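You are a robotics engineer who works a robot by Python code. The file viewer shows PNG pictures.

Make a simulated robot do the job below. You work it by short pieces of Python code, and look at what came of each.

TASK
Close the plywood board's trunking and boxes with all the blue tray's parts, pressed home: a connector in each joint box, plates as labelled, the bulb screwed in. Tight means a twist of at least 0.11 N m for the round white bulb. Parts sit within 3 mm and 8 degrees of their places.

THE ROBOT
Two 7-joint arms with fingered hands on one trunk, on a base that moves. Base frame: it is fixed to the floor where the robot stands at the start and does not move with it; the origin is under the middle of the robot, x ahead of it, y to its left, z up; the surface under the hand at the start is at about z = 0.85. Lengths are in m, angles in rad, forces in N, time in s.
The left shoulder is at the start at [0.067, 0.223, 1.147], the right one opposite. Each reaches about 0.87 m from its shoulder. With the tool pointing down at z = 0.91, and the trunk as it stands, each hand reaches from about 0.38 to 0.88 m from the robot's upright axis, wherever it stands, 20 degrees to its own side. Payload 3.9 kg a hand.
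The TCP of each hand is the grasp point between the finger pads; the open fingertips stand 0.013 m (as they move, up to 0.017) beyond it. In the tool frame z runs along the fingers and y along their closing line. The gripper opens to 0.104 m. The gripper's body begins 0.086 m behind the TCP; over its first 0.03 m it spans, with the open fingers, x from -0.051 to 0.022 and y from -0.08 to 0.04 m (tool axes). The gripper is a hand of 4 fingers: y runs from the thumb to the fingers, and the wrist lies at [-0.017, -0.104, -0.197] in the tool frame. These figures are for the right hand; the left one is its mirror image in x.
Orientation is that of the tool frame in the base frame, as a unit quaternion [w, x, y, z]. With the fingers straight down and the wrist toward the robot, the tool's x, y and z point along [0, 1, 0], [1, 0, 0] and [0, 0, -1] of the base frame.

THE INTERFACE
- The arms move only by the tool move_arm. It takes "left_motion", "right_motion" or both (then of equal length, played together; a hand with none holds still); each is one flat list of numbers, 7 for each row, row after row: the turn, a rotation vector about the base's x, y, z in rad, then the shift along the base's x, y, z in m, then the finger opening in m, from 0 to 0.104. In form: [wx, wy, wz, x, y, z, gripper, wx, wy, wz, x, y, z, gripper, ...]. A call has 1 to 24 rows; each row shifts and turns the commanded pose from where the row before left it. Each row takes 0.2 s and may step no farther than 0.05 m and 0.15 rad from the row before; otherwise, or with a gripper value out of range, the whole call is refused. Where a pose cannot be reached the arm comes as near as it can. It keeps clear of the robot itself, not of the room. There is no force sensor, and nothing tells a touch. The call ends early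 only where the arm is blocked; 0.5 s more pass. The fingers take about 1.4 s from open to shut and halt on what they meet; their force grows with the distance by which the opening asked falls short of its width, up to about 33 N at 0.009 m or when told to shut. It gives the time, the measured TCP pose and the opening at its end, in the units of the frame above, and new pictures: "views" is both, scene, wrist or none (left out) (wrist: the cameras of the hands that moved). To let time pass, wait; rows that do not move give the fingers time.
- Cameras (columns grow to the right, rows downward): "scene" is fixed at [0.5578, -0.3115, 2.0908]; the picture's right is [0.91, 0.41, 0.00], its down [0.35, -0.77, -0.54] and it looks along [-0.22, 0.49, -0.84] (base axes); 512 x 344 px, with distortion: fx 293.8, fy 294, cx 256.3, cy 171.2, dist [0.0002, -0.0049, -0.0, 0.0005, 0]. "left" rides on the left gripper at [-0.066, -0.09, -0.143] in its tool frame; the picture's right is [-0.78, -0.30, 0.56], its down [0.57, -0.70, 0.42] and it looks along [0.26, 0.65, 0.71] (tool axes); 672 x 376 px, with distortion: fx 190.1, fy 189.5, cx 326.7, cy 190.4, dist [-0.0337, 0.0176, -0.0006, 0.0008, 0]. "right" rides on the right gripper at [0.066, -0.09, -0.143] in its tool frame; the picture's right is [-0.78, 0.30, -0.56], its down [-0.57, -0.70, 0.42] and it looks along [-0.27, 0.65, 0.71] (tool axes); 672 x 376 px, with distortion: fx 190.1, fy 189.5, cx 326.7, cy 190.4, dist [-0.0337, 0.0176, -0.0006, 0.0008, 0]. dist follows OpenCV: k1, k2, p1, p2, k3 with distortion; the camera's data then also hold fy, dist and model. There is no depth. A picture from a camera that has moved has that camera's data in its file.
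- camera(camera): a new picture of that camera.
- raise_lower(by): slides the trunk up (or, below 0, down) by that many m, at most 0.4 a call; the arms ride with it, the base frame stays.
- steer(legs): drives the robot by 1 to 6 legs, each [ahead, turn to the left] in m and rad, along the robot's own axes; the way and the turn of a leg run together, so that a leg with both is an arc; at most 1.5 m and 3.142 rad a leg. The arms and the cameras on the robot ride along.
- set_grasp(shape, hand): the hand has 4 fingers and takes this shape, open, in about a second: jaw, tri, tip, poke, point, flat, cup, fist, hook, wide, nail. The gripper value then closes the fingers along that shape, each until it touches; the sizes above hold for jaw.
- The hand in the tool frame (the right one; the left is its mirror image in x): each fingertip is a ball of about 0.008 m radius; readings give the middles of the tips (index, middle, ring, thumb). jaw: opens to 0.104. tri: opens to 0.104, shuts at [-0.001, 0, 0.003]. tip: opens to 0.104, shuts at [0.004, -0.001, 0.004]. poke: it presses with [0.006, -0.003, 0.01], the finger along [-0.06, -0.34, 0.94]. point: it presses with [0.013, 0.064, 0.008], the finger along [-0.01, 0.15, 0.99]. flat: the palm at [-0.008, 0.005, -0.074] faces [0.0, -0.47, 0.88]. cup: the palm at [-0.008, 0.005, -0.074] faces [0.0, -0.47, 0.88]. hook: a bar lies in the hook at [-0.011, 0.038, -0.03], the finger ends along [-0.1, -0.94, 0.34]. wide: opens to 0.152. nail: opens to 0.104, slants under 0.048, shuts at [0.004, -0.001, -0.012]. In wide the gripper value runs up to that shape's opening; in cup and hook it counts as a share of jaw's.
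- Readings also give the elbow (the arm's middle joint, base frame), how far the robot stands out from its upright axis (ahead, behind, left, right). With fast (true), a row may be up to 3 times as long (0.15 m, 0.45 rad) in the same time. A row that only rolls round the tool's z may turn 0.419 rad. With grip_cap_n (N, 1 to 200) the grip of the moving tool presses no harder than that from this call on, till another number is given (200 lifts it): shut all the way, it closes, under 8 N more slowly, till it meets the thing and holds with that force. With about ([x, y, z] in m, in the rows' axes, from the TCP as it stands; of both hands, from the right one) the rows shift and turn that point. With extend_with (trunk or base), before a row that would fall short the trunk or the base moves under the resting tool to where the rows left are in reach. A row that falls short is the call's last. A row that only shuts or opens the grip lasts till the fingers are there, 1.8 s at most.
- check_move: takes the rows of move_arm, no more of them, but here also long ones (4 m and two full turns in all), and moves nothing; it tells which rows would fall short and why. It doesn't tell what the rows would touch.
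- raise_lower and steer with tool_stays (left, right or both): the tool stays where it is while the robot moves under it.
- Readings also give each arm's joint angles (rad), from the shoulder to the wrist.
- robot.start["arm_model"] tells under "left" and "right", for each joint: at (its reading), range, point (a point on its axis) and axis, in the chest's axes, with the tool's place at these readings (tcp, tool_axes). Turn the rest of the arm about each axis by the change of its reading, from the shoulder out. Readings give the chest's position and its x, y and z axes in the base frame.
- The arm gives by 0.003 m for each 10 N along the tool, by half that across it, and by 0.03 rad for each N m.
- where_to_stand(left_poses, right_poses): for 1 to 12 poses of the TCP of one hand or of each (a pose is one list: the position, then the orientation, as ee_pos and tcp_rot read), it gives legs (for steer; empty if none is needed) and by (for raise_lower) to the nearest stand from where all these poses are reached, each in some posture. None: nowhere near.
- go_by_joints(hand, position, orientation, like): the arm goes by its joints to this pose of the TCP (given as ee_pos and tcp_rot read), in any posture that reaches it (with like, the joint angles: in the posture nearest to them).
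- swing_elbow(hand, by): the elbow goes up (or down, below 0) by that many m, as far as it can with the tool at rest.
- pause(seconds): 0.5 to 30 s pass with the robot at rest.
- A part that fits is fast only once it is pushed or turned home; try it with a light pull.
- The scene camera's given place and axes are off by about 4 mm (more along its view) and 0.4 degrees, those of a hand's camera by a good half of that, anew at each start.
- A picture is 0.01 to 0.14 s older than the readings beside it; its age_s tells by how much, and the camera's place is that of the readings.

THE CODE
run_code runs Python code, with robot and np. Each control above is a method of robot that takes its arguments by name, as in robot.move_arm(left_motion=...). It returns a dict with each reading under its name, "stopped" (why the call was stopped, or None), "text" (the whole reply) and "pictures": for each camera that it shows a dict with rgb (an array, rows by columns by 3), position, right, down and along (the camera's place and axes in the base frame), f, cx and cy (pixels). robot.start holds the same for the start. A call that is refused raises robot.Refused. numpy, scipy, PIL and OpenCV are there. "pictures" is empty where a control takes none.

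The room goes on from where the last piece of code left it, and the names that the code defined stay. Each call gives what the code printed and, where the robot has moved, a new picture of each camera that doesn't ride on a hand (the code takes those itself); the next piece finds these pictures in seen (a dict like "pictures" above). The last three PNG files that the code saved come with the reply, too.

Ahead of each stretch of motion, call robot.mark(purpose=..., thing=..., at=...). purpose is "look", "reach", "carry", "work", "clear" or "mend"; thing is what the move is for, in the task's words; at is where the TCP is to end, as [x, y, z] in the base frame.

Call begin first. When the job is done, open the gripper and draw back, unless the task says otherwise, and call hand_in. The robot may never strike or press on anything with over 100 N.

Request:
begin()

```text
The code runs in /workdir/runs/start0.
time: 0.0
left_ee_pos: [0.4187, 0.4149, 0.9824]
left_tcp_rot: [0.0, 0.707, 0.707, 0.0]
left_finger_gap: 0.1034
left_shape: jaw
left_fingertips: [[-0.0123, 0.0598, 0.0032], [0.0107, 0.0599, 0.0042], [0.0353, 0.0599, 0.0], [-0.0005, -0.06, 0.0005]]
left_joint angles: [-0.126, 0.7, 0.536, 2.428, 0.895, -1.749, 0.213]
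left_elbow: [0.063, 0.4198, 0.9352]
right_ee_pos: [0.5014, -0.0585, 1.1606]
right_tcp_rot: [0.001, 0.708, 0.707, 0.0]
right_finger_gap: 0.1036
right_shape: jaw
right_fingertips: [[0.0116, 0.0593, 0.0023], [-0.0103, 0.0605, 0.0046], [-0.0347, 0.059, 0.0006], [0.0005, -0.0592, 0.0006]]
right_joint angles: [1.552, 1.047, -0.806, 1.847, -1.833, 1.74, -2.086]
right_elbow: [0.3179, -0.3818, 1.2355]
trunk travel left (down, up): [-0.6, 0.34]
robot x, y, heading: [0.0002, 0.0009, 0.004]
stands out: [0.579, 0.235, 0.495, 0.459]
chest position: [-0.0006, 0.0008, 1.1469]
chest axes: [[1.0, 0.0, -0.0001], [0.0, 1.0, -0.0001], [0.0001, 0.0001, 1.0]]
at 0 s; pictures: scene
```

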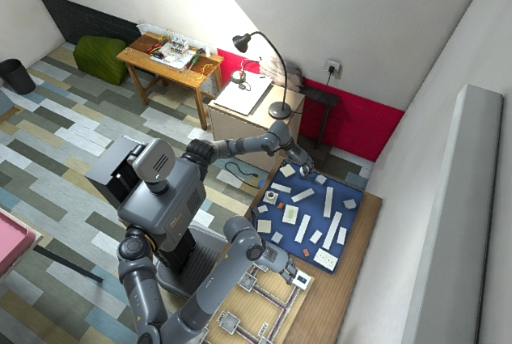

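```python
from PIL import Image
import cv2, json
print(robot.start.keys())
print(robot.start['text'] if 'text' in robot.start else '')
print(robot.start['arm_model'])
def save(p,name,scale=1):
    im=Image.fromarray(np.asarray(p['rgb']).astype(np.uint8))
    if scale!=1: im=im.resize((int(im.width*scale),int(im.height*scale)),Image.LANCZOS)
    im.save(name)
P={}
for c in ['scene','left','right']:
    r=robot.camera(camera=c)
    P[c]=r['pictures'][c]
    print(c,{k:v for k,v in P[c].items() if k!='rgb'})
    save(P[c],c+'.png',2)
```

```text
dict_keys(['stopped', 'text', 'time', 'left_ee_pos', 'left_tcp_rot', 'left_finger_gap', 'left_shape', 'left_fingertips', 'left_joint angles', 'left_elbow', 'right_ee_pos', 'right_tcp_rot', 'right_finger_gap', 'right_shape', 'right_fingertips', 'right_joint angles', 'right_elbow', 'trunk travel left (down, up)', 'robot x, y, heading', 'stands out', 'chest position', 'chest axes', 'pictures', 'arm_model'])
time: 0.0
left_ee_pos: [0.4187, 0.4149, 0.9824]
left_tcp_rot: [0.0, 0.707, 0.707, 0.0]
left_finger_gap: 0.1034
left_shape: jaw
left_fingertips: [[-0.0123, 0.0598, 0.0032], [0.0107, 0.0599, 0.0042], [0.0353, 0.0599, 0.0], [-0.0005, -0.06, 0.0005]]
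left_joint angles: [-0.126, 0.7, 0.536, 2.428, 0.895, -1.749, 0.213]
left_elbow: [0.063, 0.4198, 0.9352]
right_ee_pos: [0.5014, -0.0585, 1.1606]
right_tcp_rot: [0.001, 0.708, 0.707, 0.0]
right_finger_gap: 0.1036
right_shape: jaw
right_fingertips: [[0.0116, 0.0593, 0.0023], [-0.0103, 0.0605, 0.0046], [-0.0347, 0.059, 0.0006], [0.0005, -0.0592, 0.0006]]
right_joint angles: [1.552, 1.047, -0.806, 1.847, -1.833, 1.74, -2.086]
right_elbow: [0.3179, -0.3818, 1.2355]
trunk travel left (down, up): [-0.6, 0.34]
robot x, y, heading: [0.0002, 0.0009, 0.004]
stands out: [0.579, 0.235, 0.495, 0.459]
chest position: [-0.0006, 0.0008, 1.1469]
chest axes: [[1.0, 0.0, -0.0001], [0.0, 1.0, -0.0001], [0.0001, 0.0001, 1.0]]
{'left': {'at': [-0.12531, 0.69918, 0.53547, 2.42758, 0.89535, -1.7483, 0.21276], 'range': [[-1.15192, 2.96706], [-0.40143, 2.56563], [-2.56563, 2.56563], [0.03491, 2.51327], [-2.86234, 2.86234], [-2.00713, 2.00713], [-3.00197, 3.00197]], 'point': [[0.0698, 0.1534, 0.0001], [0.0673, 0.2229, 0.0003], [0.0573, 0.2786, -0.0655], [0.0602, 0.421, -0.2124], [0.1499, 0.4203, -0.1436], [0.3137, 0.4323, 0.0311], [0.3468, 0.4323, -0.0128]], 'axis': [[0.0, -0.9553, -0.2956], [0.9922, 0.0369, -0.1192], [0.115, -0.6415, 0.7585], [0.4646, -0.6402, -0.6118], [-0.6619, 0.2079, -0.7201], [-0.1687, -0.9774, -0.1272], [-0.602, 0.0, 0.7985]], 'slides': [False, False, False, False, False, False, False], 'tcp': [0.4182, 0.4155, -0.1654], 'tool_axes': [[0.0, 1.0, 0.0001], [1.0, 0.0, 0.0002], [0.0002, 0.0001, -1.0]]}, 'right': {'at': [1.55125, 1.04807, -0.80652, 1.84621, -1.83294, 1.73957, -2.08514], 'range': [[-1.15192, 2.96706], [-0.40143, 2.56563], [-2.56563, 2.56563], [0.03491, 2.51327], [-2.86234, 2.86234], [-2.00713, 2.00713], [-3.00197, 3.00197]], 'point': [[0.0698, -0.1536, 0.0001], [0.0904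, -0.2172, 0.0193], [0.1539, -0.2739, 0.0356], [0.3173, -0.3853, 0.0882], [0.3736, -0.3047, 0.1441], [0.3971, -0.0755, 0.2106], [0.4302, -0.0755, 0.1666]], 'axis': [[0.0, -0.9554, 0.2954], [-0.0194, -0.2954, -0.9552], [0.7329, -0.6541, 0.1874], [-0.4566, -0.2687, 0.8481], [0.2861, 0.8583, 0.426], [-0.6953, 0.4918, -0.5241], [0.602, 0.0, -0.7985]], 'slides': [False, False, False, False, False, False, False], 'tcp': [0.5016, -0.0587, 0.014], 'tool_axes': [[-0.0001, 1.0, -0.0001], [1.0, 0.0001, 0.0002], [0.0002, -0.0001, -1.0]]}}
scene {'position': array([ 0.5578, -0.3115,  2.0908]), 'right': array([0.9112, 0.4121, 0.    ]), 'down': array([ 0.3474, -0.7682, -0.5377]), 'along': array([-0.2216,  0.4899, -0.8432]), 'f': 293.8, 'cx': 256.3, 'cy': 171.2, 'fy': 294.0, 'dist': array([ 0.0002, -0.0049, -0.    ,  0.0005,  0.    ]), 'model': 'radial', 'age_s': 0.032}
left {'position': array([0.3284, 0.3501, 1.1239]), 'right': array([-0.2955, -0.7764, -0.5567]), 'down': array([-0.7019,  0.5717, -0.4247]), 'along': array([ 0.6481,  0.2652, -0.7139]), 'f': 190.1, 'cx': 326.7, 'cy': 190.4, 'fy': 189.5, 'dist': array([-0.0337,  0.0176, -0.0006,  0.0008,  0.    ]), 'model': 'radial', 'age_s': 0.021}
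right {'position': array([0.4111, 0.0076, 1.304 ]), 'right': array([ 0.2973, -0.7755,  0.557 ]), 'down': array([-0.7006, -0.5735, -0.4247]), 'along': array([ 0.6488, -0.264 , -0.7137]), 'f': 190.1, 'cx': 326.7, 'cy': 190.4, 'fy': 189.5, 'dist': array([-0.0337,  0.0176, -0.0006,  0.0008,  0.    ]), 'model': 'radial', 'age_s': 0.016}
at 0 s; pictures: scene.png, left.png, right.png
```

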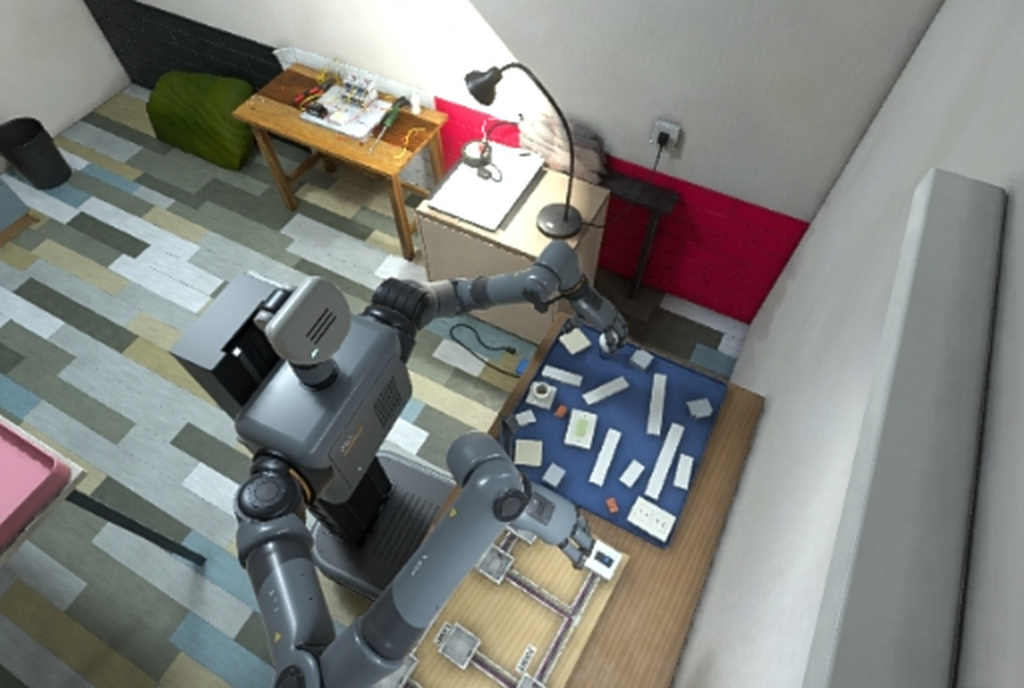

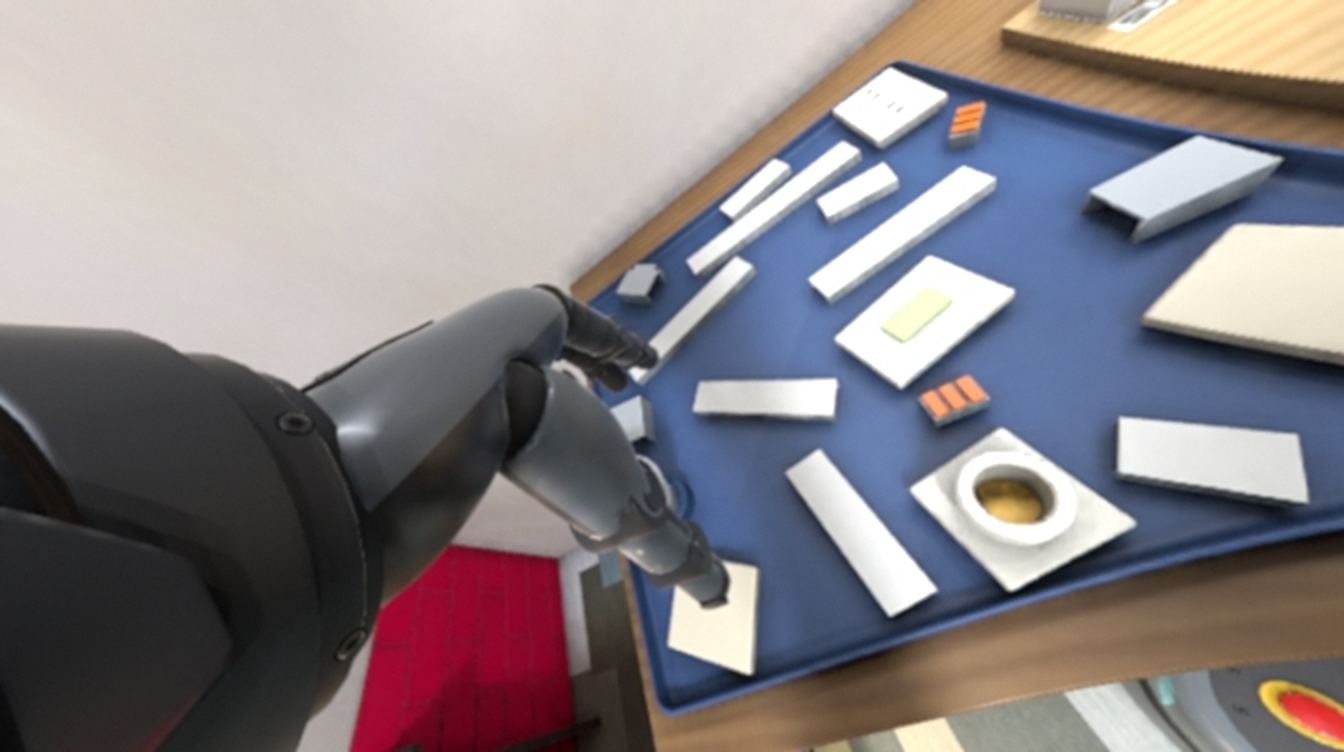

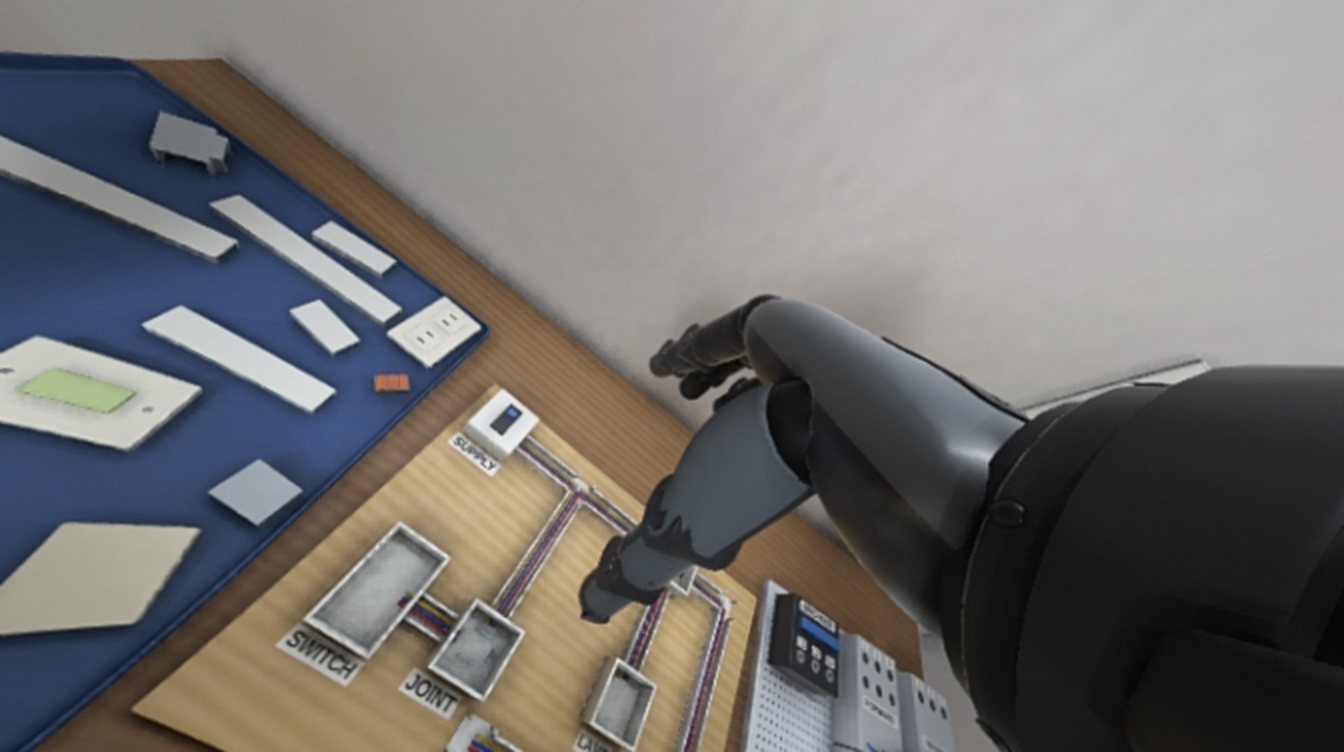

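```python
from scipy.spatial.transform import Rotation as Rot
def Kmat(p): return np.array([[p['f'],0,p['cx']],[0,p['fy'],p['cy']],[0,0,1.]])
def Rc(p): return np.array([p['right'],p['down'],p['along']],float)
def proj(p,X):
    X=np.asarray(X,float); sh=X.shape[:-1]
    Xc=(X.reshape(-1,3)-p['position'])@Rc(p).T
    z=Xc[:,2]; x=Xc[:,0]/z; y=Xc[:,1]/z
    k1,k2,p1,p2,k3=p['dist']
    r2=x*x+y*y; d=1+k1*r2+k2*r2*r2+k3*r2**3
    xd=x*d+2*p1*x*y+p2*(r2+2*x*x); yd=y*d+p1*(r2+2*y*y)+2*p2*x*y
    uv=np.stack([xd*p['f']+p['cx'],yd*p['fy']+p['cy']],1)
    uv[z<=0.01]=-1e4
    return uv.reshape(sh+(2,))
def ray(p,uv):
    uv=np.asarray(uv,float).reshape(-1,1,2)
    n=cv2.undistortPointsIter(uv,Kmat(p),np.asarray(p['dist'],float),None,None,(cv2.TERM_CRITERIA_COUNT|cv2.TERM_CRITERIA_EPS,100,1e-10)).reshape(-1,2)
    d=np.c_[n,np.ones(len(n))]@Rc(p)
    return d/np.linalg.norm(d,axis=1,keepdims=True)
def onz(p,uv,z):
    d=ray(p,uv); t=(z-p['position'][2])/d[:,2]
    return p['position']+d*t[:,None]
def tri(obs):
    A=np.zeros((3,3));b=np.zeros(3);L=[]
    for p,uv in obs:
        d=ray(p,uv)[0];M=np.eye(3)-np.outer(d,d);A+=M;b+=M@p['position'];L.append((M,p['position']))
    X=np.linalg.solve(A,b)
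    return X,[round(float(np.linalg.norm(M@(X-o))),4) for M,o in L]
from PIL import ImageDraw
def ortho(p,z,xr,yr,res=0.001,grid=0.05,name=None,interp=cv2.INTER_CUBIC):
    # picture: up = +x, right = -y
    xs=np.arange(xr[1],xr[0],-res); ys=np.arange(yr[1],yr[0],-res)
    X,Y=np.meshgrid(xs,ys,indexing='ij')
    uv=proj(p,np.stack([X,Y,np.full_like(X,z)],-1)).astype(np.float32)
    im=cv2.remap(np.asarray(p['rgb']).astype(np.uint8),uv[...,0],uv[...,1],interp)
    I=Image.fromarray(im)
    if grid:
        D=ImageDraw.Draw(I,'RGBA')
        for x in np.arange(np.ceil(xr[0]/grid)*grid,xr[1],grid):
            r=(xr[1]-x)/res; D.line([(0,r),(I.width,r)],fill=(255,255,0,70)); D.text((2,r),'%.3f'%x,fill=(255,0,0))
        for y in np.arange(np.ceil(yr[0]/grid)*grid,yr[1],grid):
            c=(yr[1]-y)/res; D.line([(c,0),(c,I.height)],fill=(255,255,0,70)); D.text((c+2,2),'%.3f'%y,fill=(255,0,0))
    if name: I.save(name)
    return I
def crop(p,u0,v0,u1,v1,s,name):
    I=Image.fromarray(np.asarray(p['rgb']).astype(np.uint8)).crop((u0,v0,u1,v1)).resize(((u1-u0)*s,(v1-v0)*s),Image.BICUBIC)
    if name: I.save(name)
    return I
ortho(P['scene'],0.855,(0.2,0.95),(-0.6,0.6),0.001,name='a.png')
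ortho(P['left'],0.855,(0.2,0.95),(-0.6,0.6),0.001,name='b.png')
ortho(P['right'],0.855,(0.2,0.95),(-0.6,0.6),0.001,name='c.png')
```

```text
at 0 s; pictures: a.png, b.png, c.png
```

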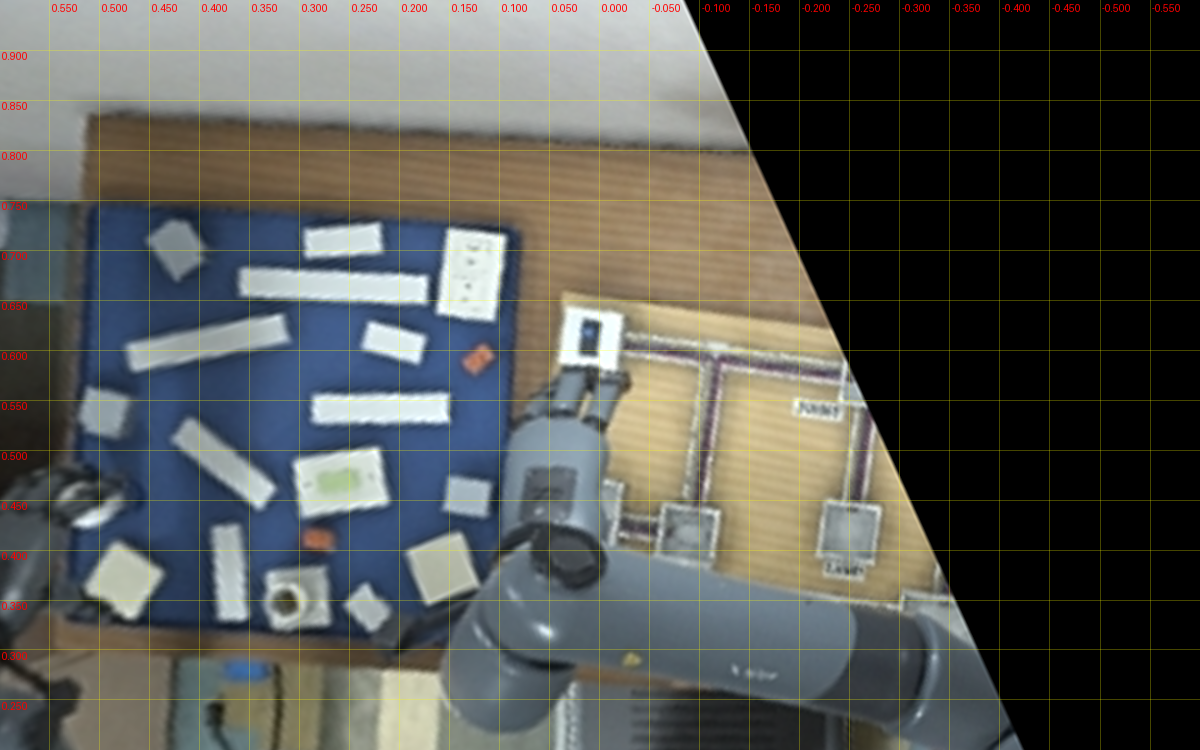

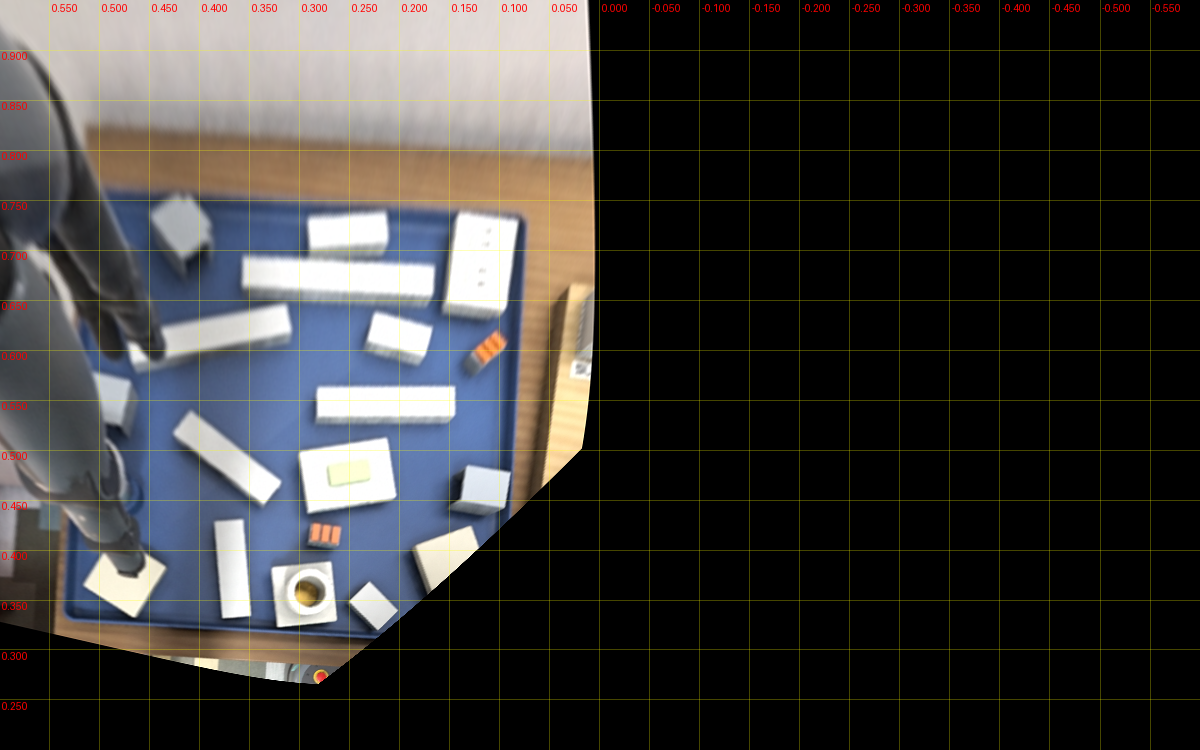

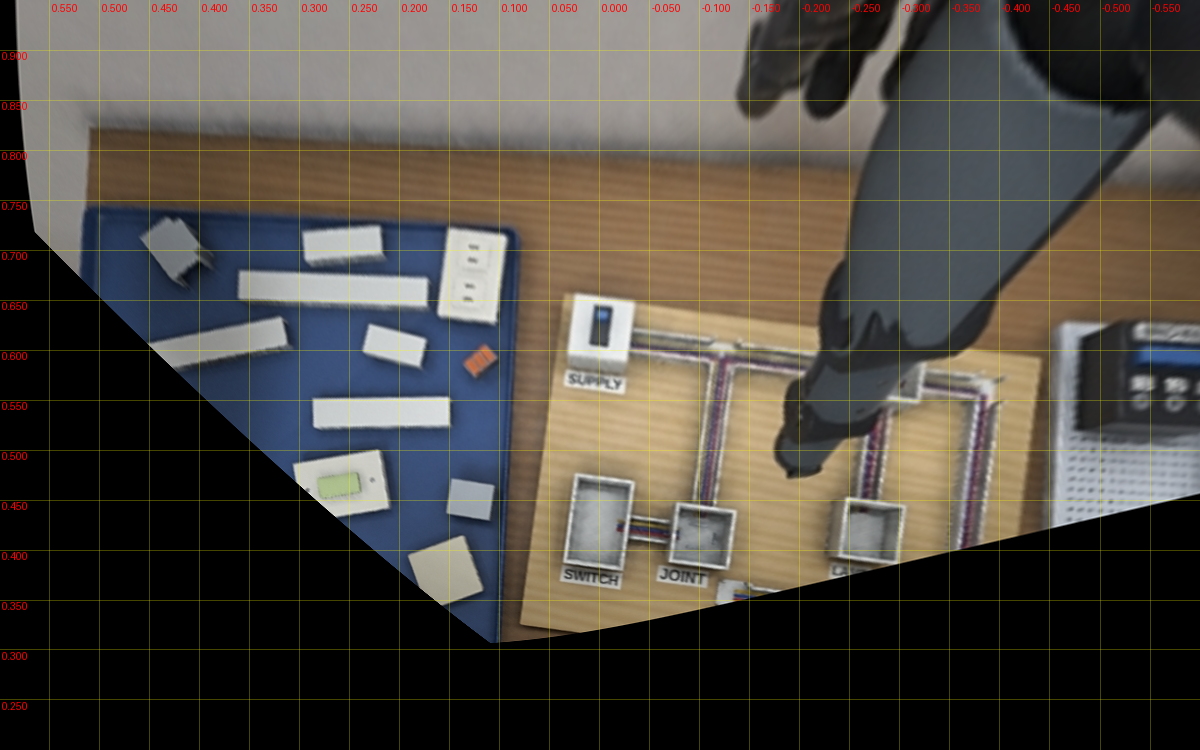

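```python
import time, pickle
def q2R(q): return Rot.from_quat([q[1],q[2],q[3],q[0]]).as_matrix()
def R2q(R):
    q=Rot.from_matrix(R).as_quat(); return [q[3],q[0],q[1],q[2]]
def rv(v): return Rot.from_rotvec(v).as_matrix()
def vr(R): return Rot.from_matrix(R).as_rotvec()
def Rz(a): return rv([0,0,np.radians(a)])
R0=np.array([[0,1,0],[1,0,0],[0,0,-1.]])
def down(yaw): return Rz(yaw)@R0     # yaw: direction of tool y (thumb -> fingers) from base x
AM=robot.start['arm_model']
def fk(hand,q,full=False):
    m=AM[hand]; R=np.eye(3); t=np.zeros(3); ax=[];pt=[]
    for i in range(7):
        a=np.array(m['axis'][i]);a=a/np.linalg.norm(a);p=np.array(m['point'][i])
        ax.append(R@a);pt.append(R@p+t)
        Ri=rv(a*(q[i]-m['at'][i])); t=R@(p-Ri@p)+t; R=R@Ri
    T=np.array(m['tool_axes']).T
    u,s,vt=np.linalg.svd(T);T=u@vt
    pos=R@np.array(m['tcp'])+t
    return (pos,R@T,np.array(ax),np.array(pt)) if full else (pos,R@T)
S=dict(robot.start)
CMD={h:[np.array(S[h+'_ee_pos']),R0.copy(),0.104] for h in ['left','right']}
LOG=[];PICS=[]
def pose(h): return np.array(S[h+'_ee_pos']),q2R(S[h+'_tcp_rot'])
def upd(r):
    for k,v in r.items():
        if k!='pictures': S[k]=v
    for c,p in r.get('pictures',{}).items():
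        if c in('left','right') and c+'_ee_pos' in S:
            p['tp'],p['tR']=pose(c); p['tips']=np.array(S[c+'_fingertips'])
        p['cam']=c; p['t']=S['time']; p['id']=len(PICS); PICS.append(p); P[c]=p
    return r
def snap(c):
    r=robot.camera(camera=c); upd(r); return P[c]
r=robot.camera(camera='right'); print(r.keys()); print(r['text'])
for c in ['scene','left','right']: snap(c)
def rows_for(h,wps,v=0.045,w=0.14,n=None):
    # wps: list of (pos,R,gap); straight pieces
    p,R,g=CMD[h]; rows=[]
    for (p2,R2,g2) in wps:
        p2=p if p2 is None else np.array(p2,float); R2=R if R2 is None else R2; g2=g if g2 is None else g2
        d=p2-p; a=vr(R2@R.T)
        k=n or max(1,int(np.ceil(max(np.linalg.norm(d)/v,np.linalg.norm(a)/w)-1e-9)))
        for i in range(k): rows.append(list(a/k)+list(d/k)+[g+(g2-g)*(i+1)/k])
        p,R,g=p2,R2,g2
    return np.array(rows)
def flat(rows): return [float(x) for x in np.asarray(rows).ravel()]
rows=rows_for('right',[([0.45,-0.33,1.06],R0,None)])
print(robot.check_move(right_motion=flat(rows))['text'])
```

```text
dict_keys(['stopped', 'text', 'taken', 'pictures'])
taken
every row is in reach
right fingertips at the last pose, as now bent (base frame): [[0.51, -0.318, 1.057], [0.511, -0.341, 1.056], [0.51, -0.365, 1.06], [0.391, -0.33, 1.059]]
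at 0 s; pictures: scene
```

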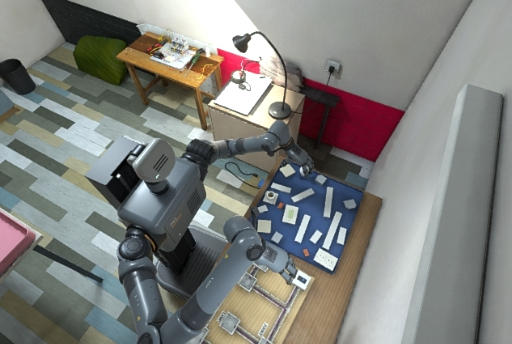

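```python
def apply_rows(h,rows):
    p,R,g=CMD[h]; p=p.copy()
    for r in rows:
        R=rv(r[:3])@R; p=p+r[3:6]; g=r[6]
    CMD[h]=[p,R,g]
def report(h):
    p,R=pose(h); c=CMD[h]
    print('%s t=%.1f pos'%(h,S['time']),p.round(4),'err mm',((p-c[0])*1000).round(1),'rot err',np.degrees(vr(R@c[1].T)).round(2),'gap',S[h+'_finger_gap'],'q',np.round(S[h+'_joint angles'],2))
def run(h,rows,views=None,**kw):
    rows=np.asarray(rows,float)
    for i in range(0,len(rows),24):
        part=rows[i:i+24]; last=i+24>=len(rows)
        a={h+'_motion':flat(part)}; a.update(kw)
        if views and last: a['views']=views
        r=robot.move_arm(**a); upd(r); apply_rows(h,part)
        LOG.append((h,CMD[h][0].copy(),CMD[h][1].copy(),CMD[h][2],dict(S)))
        if r['stopped']:
            print('STOPPED',r['stopped']); print(r['text']); break
    report(h); return r
def go(h,wps,views=None,v=0.045,w=0.14,n=None,**kw):
    return run(h,rows_for(h,wps,v,w,n),views,**kw)
robot.mark(purpose='look',thing='plywood board',at=[0.45,-0.38,1.04])
r=go('right',[([0.49,-0.20,1.07],R0,None)])
print(r['text'])
A1=snap('right')
r=go('right',[([0.44,-0.38,1.04],R0,None)])
A2=snap('right')
save(A1,'a.png',2);save(A2,'b.png',2)
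ortho(A2,0.87,(0.2,0.72),(-0.55,0.15),0.0005,name='c.png')
```

```text
right t=1.3 pos [ 0.4904 -0.2001  1.0724] err mm [ 0.4 -0.1  2.4] rot err [ 0.   -0.16  0.  ] gap 0.1036 q [ 1.09  1.59 -0.68  2.11 -1.73  1.35 -2.28]
time: 1.3
left_ee_pos: [0.4186, 0.4144, 0.9828]
left_tcp_rot: [0.0, 0.707, 0.707, 0.0]
left_finger_gap: 0.1034
left_shape: jaw
left_fingertips: [[-0.0123, 0.0598, 0.0032], [0.0107, 0.0599, 0.0042], [0.0353, 0.0599, 0.0], [-0.0005, -0.06, 0.0005]]
left_joint angles: [-0.126, 0.698, 0.536, 2.426, 0.895, -1.749, 0.213]
left_elbow: [0.063, 0.4198, 0.9352]
right_ee_pos: [0.4904, -0.2001, 1.0724]
right_tcp_rot: [0.001, 0.707, 0.707, 0.001]
right_finger_gap: 0.1036
right_shape: jaw
right_fingertips: [[0.0116, 0.0593, 0.0023], [-0.0103, 0.0605, 0.0046], [-0.0351, 0.0604, -0.0004], [0.0005, -0.0592, 0.0006]]
right_joint angles: [1.093, 1.592, -0.681, 2.112, -1.726, 1.347, -2.285]
right_elbow: [0.1859, -0.4894, 1.2146]
right joints allow a turn about the tool's z of: [5.585, -0.524]
trunk travel left (down, up): [-0.6, 0.34]
robot x, y, heading: [0.0002, 0.0009, 0.004]
stands out: [0.568, 0.235, 0.495, 0.558]
chest position: [-0.0001, -0.0003, 1.147]
chest axes: [[1.0, -0.0002, 0.0003], [0.0002, 1.0, 0.0005], [-0.0003, -0.0005, 1.0]]
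right t=3.0 pos [ 0.4403 -0.3783  1.0423] err mm [0.3 1.7 2.3] rot err [-0.08 -0.08 -0.08] gap 0.1036 q [ 1.03  2.33 -1.13  2.13 -1.18  0.72 -3.01]
at 3 s; pictures: scene, a.png, b.png, c.png
```

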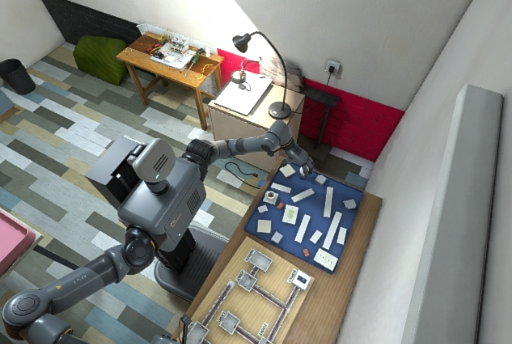

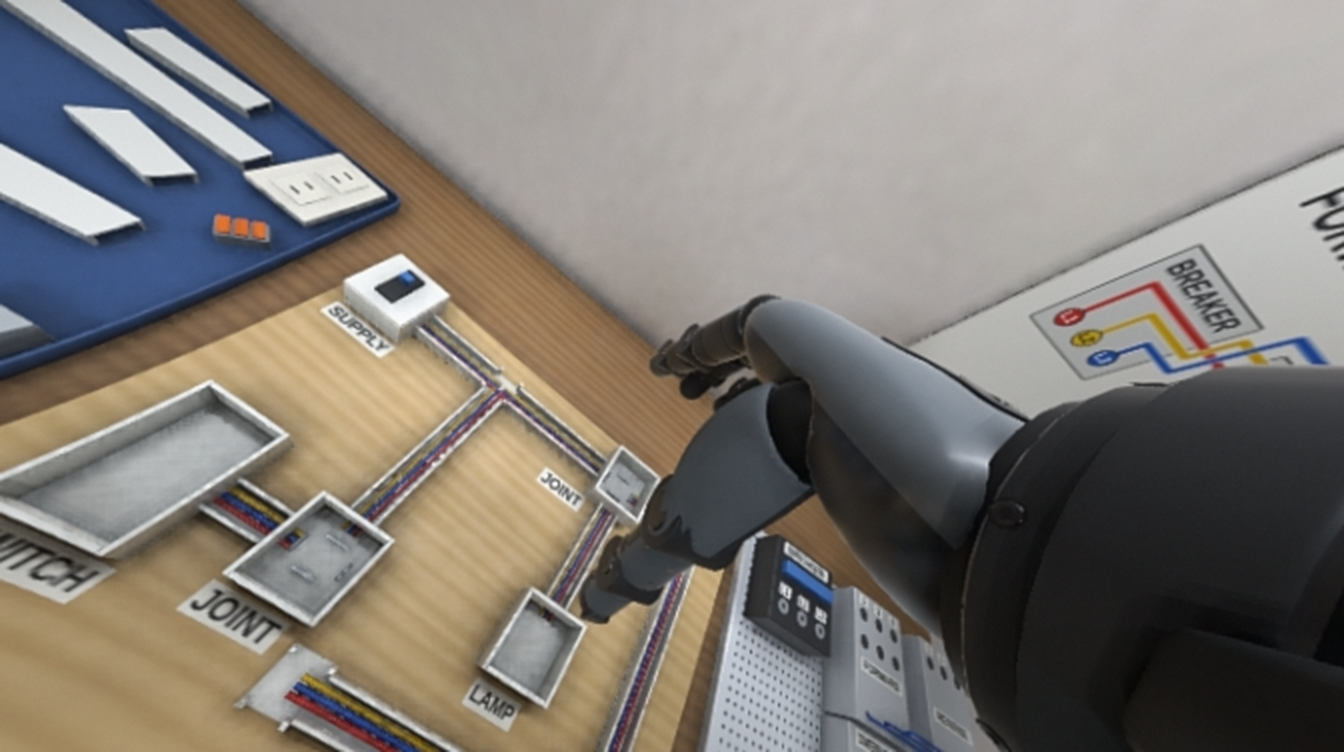

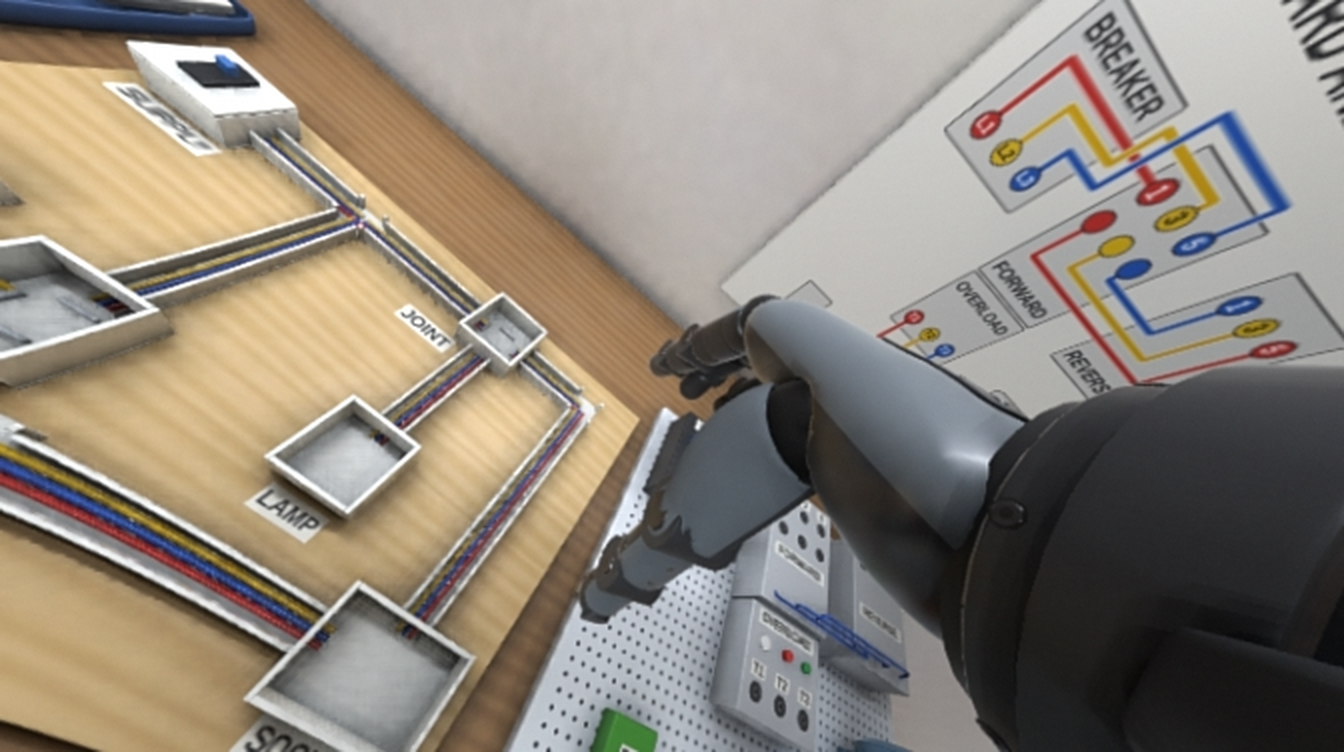

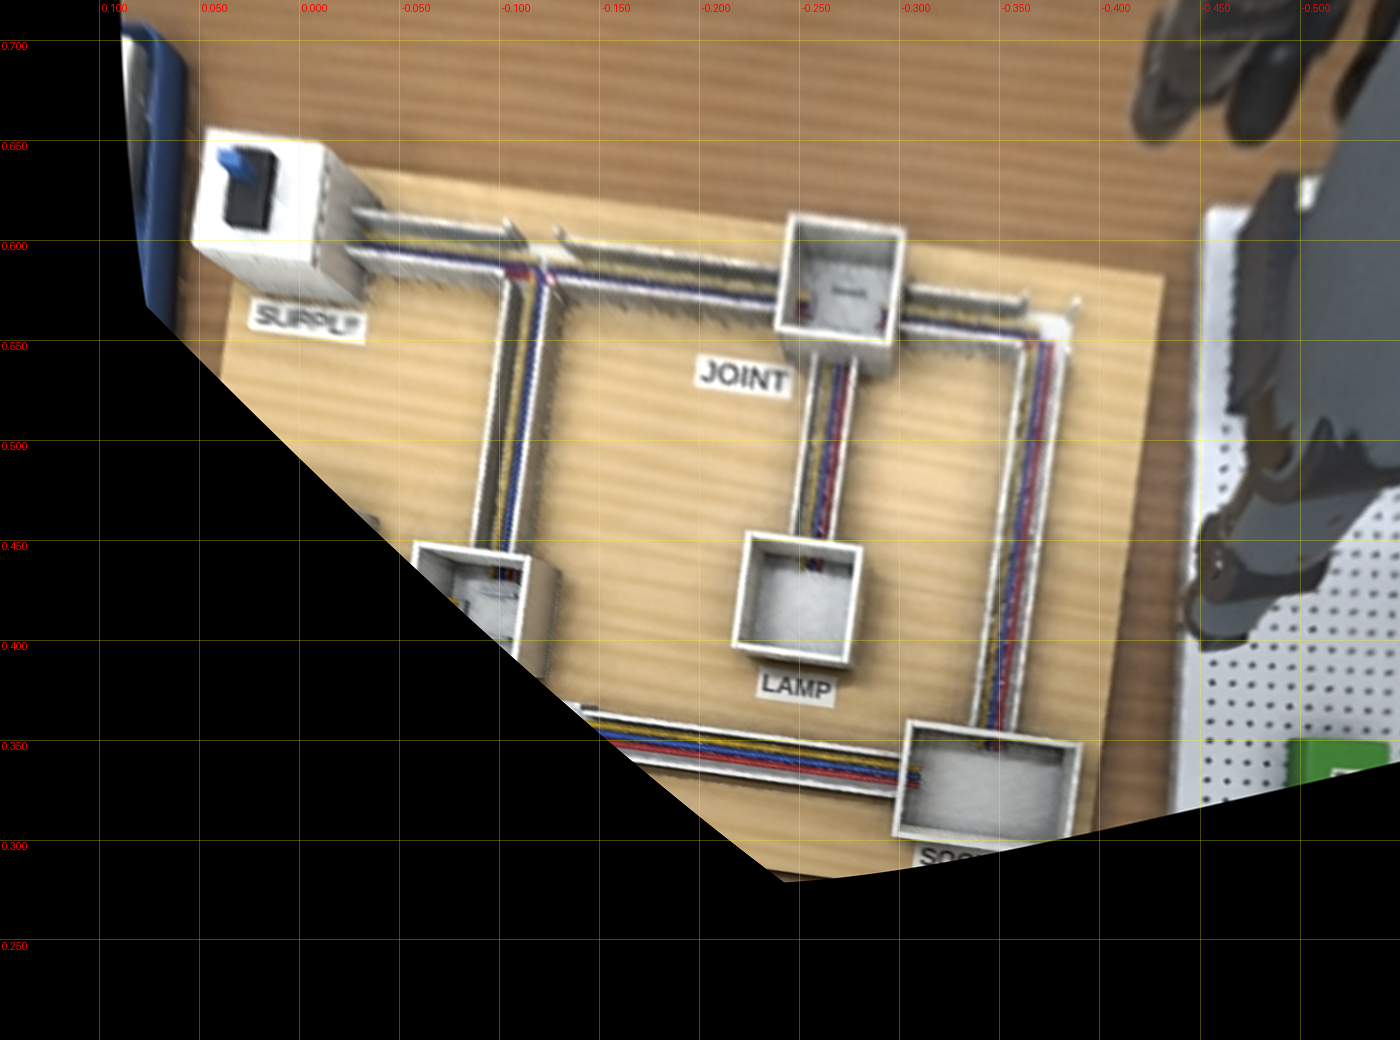

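```python
R_0=PICS[2]; L_0=PICS[1]; SC1=seen['scene']
crop(A1,100,230,210,376,8,'a.png')
crop(A2,140,80,320,230,7,'b.png')
crop(SC1,180,140,390,344,5,'c.png')
```

```text
at 3 s; pictures: a.png, b.png, c.png
```

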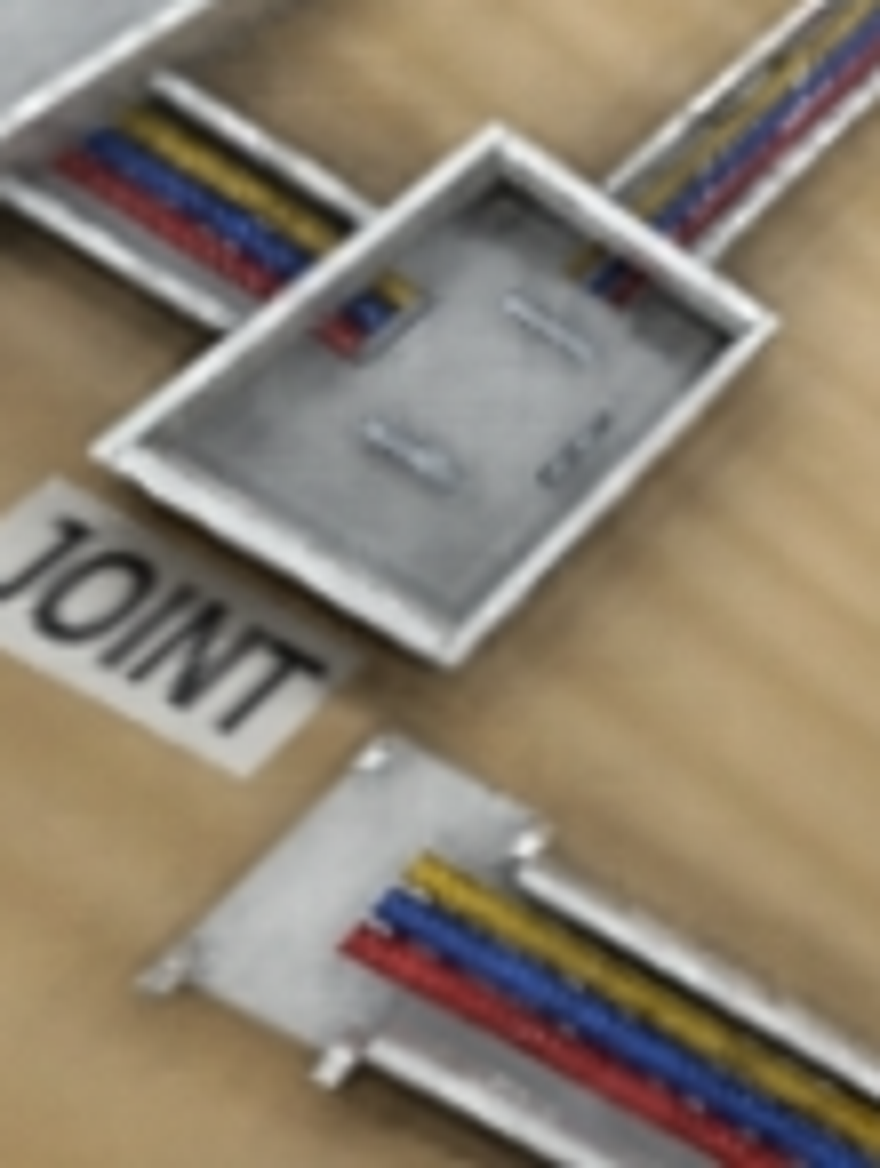

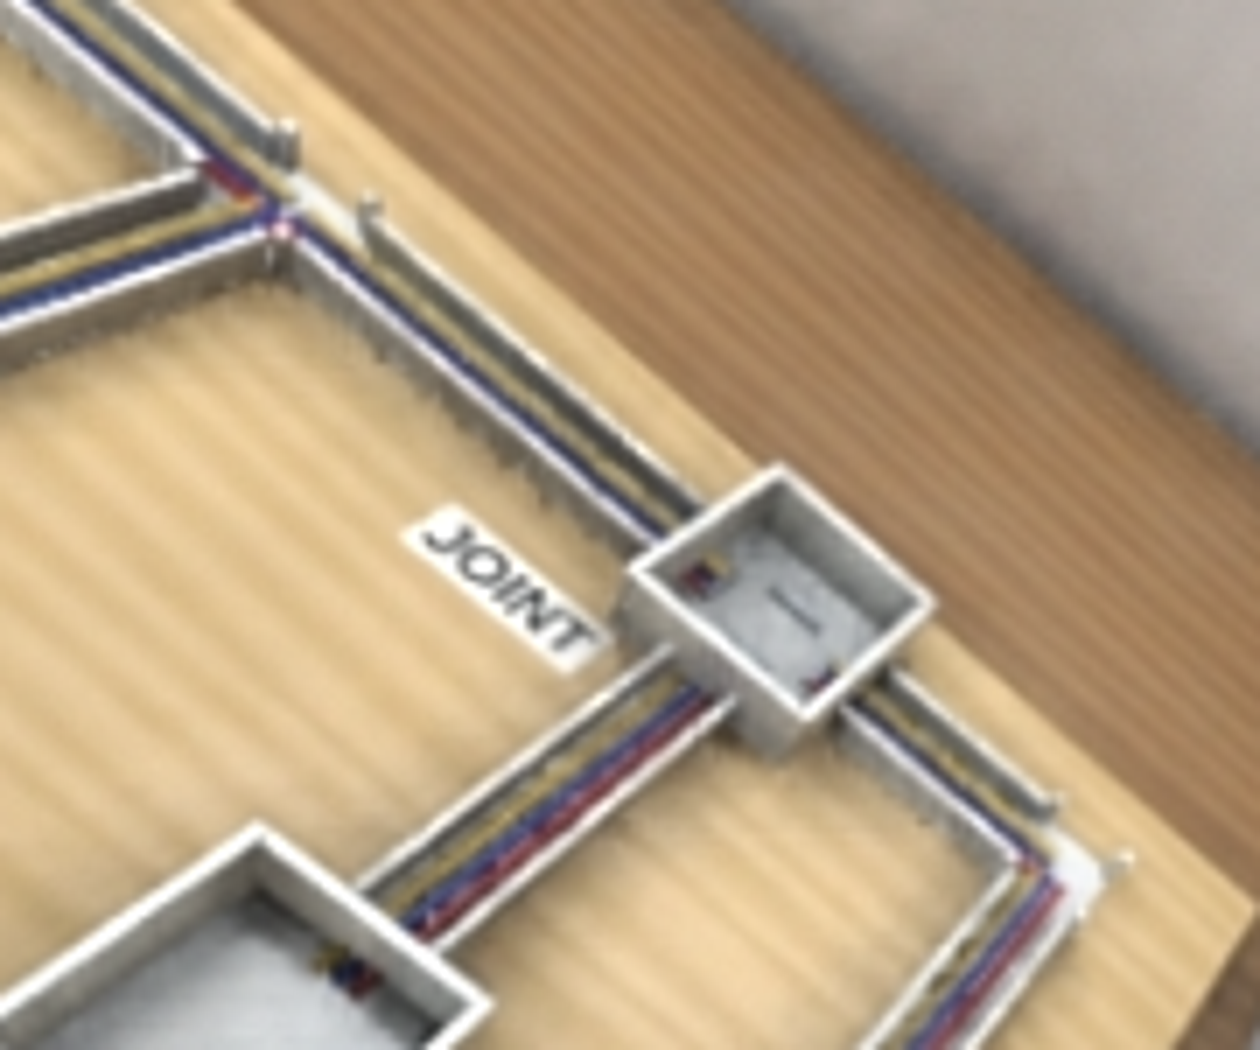

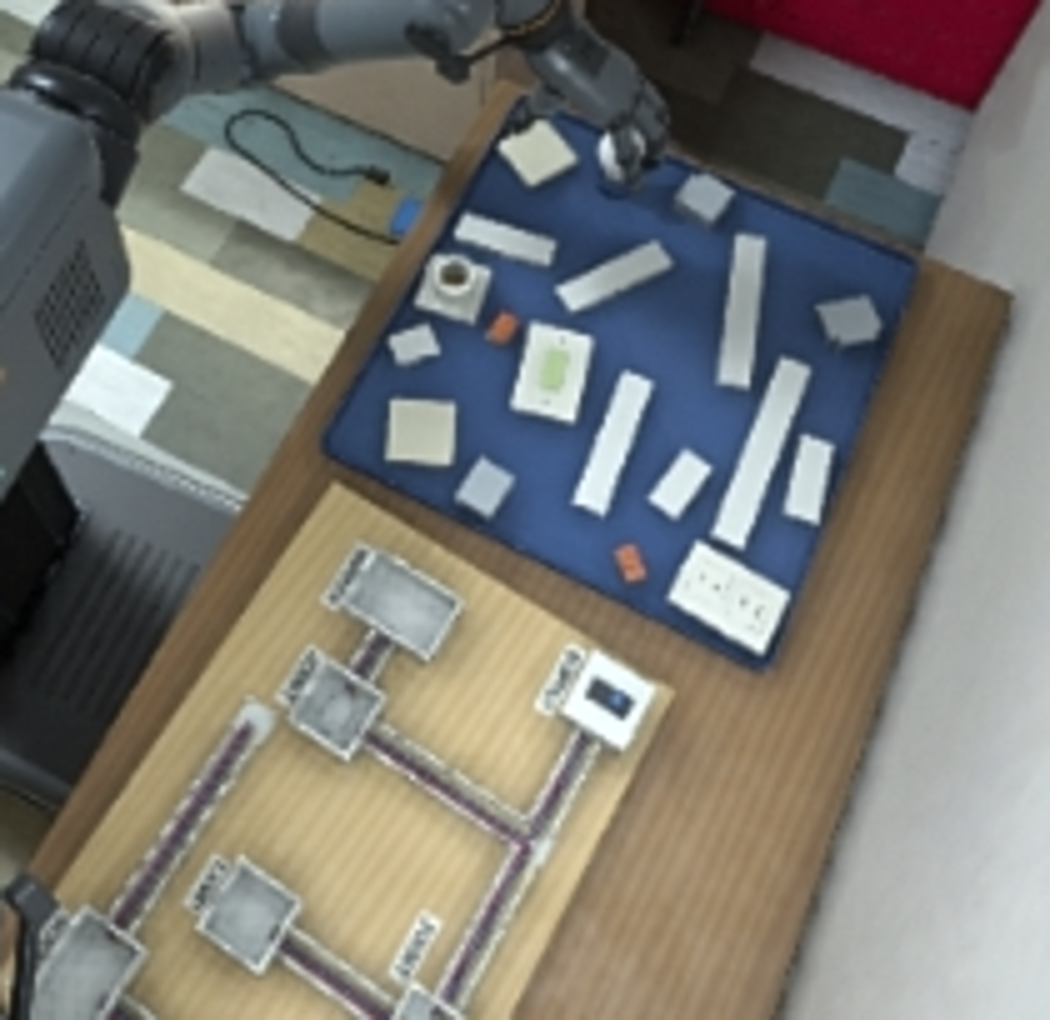

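```python
SC1['cam']='scene'; SC1['id']=len(PICS); PICS.append(SC1)
def cp(x,y,u0,v0,s): return (u0+x/s-0.5,v0+y/s-0.5)
def f2(x,y): return (x/2-0.5,y/2-0.5)
pts={
'J1_fl':[(A1,cp(497,122,100,230,8)),(A2,f2(43,235)),(R_0,f2(476,598))],
'J1_fr':[(A1,cp(778,322,100,230,8)),(A2,f2(160,310)),(R_0,f2(525,632))],
'J1_nr':[(A1,cp(452,667,100,230,8)),(R_0,f2(481,702))],
'J1_nl':[(A1,cp(88,452,100,230,8)),(R_0,f2(427,667))],
'J2_fl':[(A1,f2(619,445)),(A2,cp(780,462,140,80,7))],
'J2_nl':[(A1,f2(594,485)),(A2,cp(626,570,140,80,7))],
'J2_nr':[(A1,f2(636,523)),(A2,cp(805,720,140,80,7))],
'L_fl':[(A1,f2(531,587)),(A2,f2(353,394)),(R_0,f2(617,657))],
'L_fr':[(A1,f2(587,625)),(A2,f2(421,446)),(R_0,f2(657,685))],
'L_nr':[(A1,f2(545,708)),(A2,f2(346,516)),(R_0,f2(632,751))],
'L_nl':[(A1,f2(479,667)),(A2,f2(265,457)),(R_0,f2(585,722))],
'SW_fl':[(A1,f2(211,379)),(R_0,f2(399,521))],
'SW_fr':[(A1,f2(290,436)),(R_0,f2(451,557))],
'SW_nr':[(A1,f2(100,558)),(R_0,f2(365,659))],
'board_fr':[(A2,f2(638,418)),(R_0,f2(757,597))],
'JOINT1label_nr':[(A1,cp(245,780,100,230,8)),(R_0,f2(449,718))],
'JOINT2label_nl':[(A1,f2(537,481)),(A2,cp(400,535,140,80,7))],
'sock_plate':[(A1,f2(305,225)),(R_0,f2(426,367)),(L_0,f2(947,93))],
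'tray_lid135':[(R_0,f2(312,411)),(L_0,f2(964,166))],
}
for k,o in pts.items():
    X,e=tri(o); print(k,X.round(4),e)
for p in PICS:
    if 'tp' in p: print(p['cam'],(p['tR'].T@(p['position']-p['tp'])).round(4),(Rc(p)@p['tR']).round(4).ravel())
```

```text
J1_fl [ 0.4456 -0.07    0.8857] [0.0006, 0.0004, 0.0003]
J1_fr [ 0.4377 -0.1255  0.8866] [0.0002, 0.0002, 0.0002]
J1_nr [ 0.3822 -0.1181  0.8801] [0.0004, 0.0004]
J1_nl [ 0.3901 -0.0628  0.8838] [0.0003, 0.0003]
J2_fl [ 0.6013 -0.2472  0.8831] [0.0013, 0.0013]
J2_nl [ 0.5482 -0.24    0.8816] [0.0008, 0.0008]
J2_nr [ 0.538  -0.2949  0.8838] [0.0008, 0.0008]
L_fl [ 0.4499 -0.227   0.8862] [0.0006, 0.0003, 0.0008]
L_fr [ 0.4427 -0.2823  0.8868] [0.0005, 0.0007, 0.0007]
L_nr [ 0.387  -0.2754  0.8827] [0.0003, 0.0012, 0.0009]
L_nl [ 0.3946 -0.2193  0.8801] [0.0007, 0.0005, 0.0005]
SW_fl [0.4731 0.0247 0.8846] [0.0004, 0.0004]
SW_fr [ 0.4655 -0.031   0.8839] [0.0004, 0.0004]
SW_nr [ 0.3812 -0.0184  0.8804] [0.0002, 0.0002]
board_fr [ 0.5898 -0.4333  0.8611] [0.0014, 0.0014]
JOINT1label_nr [ 0.3637 -0.1047  0.8599] [0.0006, 0.0006]
JOINT2label_nl [ 0.5317 -0.1942  0.8627] [0.0, 0.0]
sock_plate [0.6251 0.1042 0.8632] [0.0041, 0.0031, 0.0056]
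tray_lid135 [0.5343 0.1544 0.8698] [0.0139, 0.0139]
left [-0.0648 -0.0903 -0.1415] [-0.7764 -0.2955  0.5567  0.5717 -0.7019  0.4247  0.2652  0.6481  0.7139]
right [ 0.0658 -0.0902 -0.1436] [-0.7759  0.2992 -0.5555 -0.5739 -0.7004  0.4245 -0.2621  0.6482  0.715 ]
right [ 0.0663 -0.0889 -0.1409] [-0.7767  0.2983 -0.5549 -0.5723 -0.7018  0.424  -0.2629  0.6469  0.7157]
right [ 0.0644 -0.0885 -0.1426] [-0.7758  0.2987 -0.5559 -0.5737 -0.7007  0.4241 -0.2628  0.6479  0.7149]
at 3 s; pictures: none, as the robot has not moved
```

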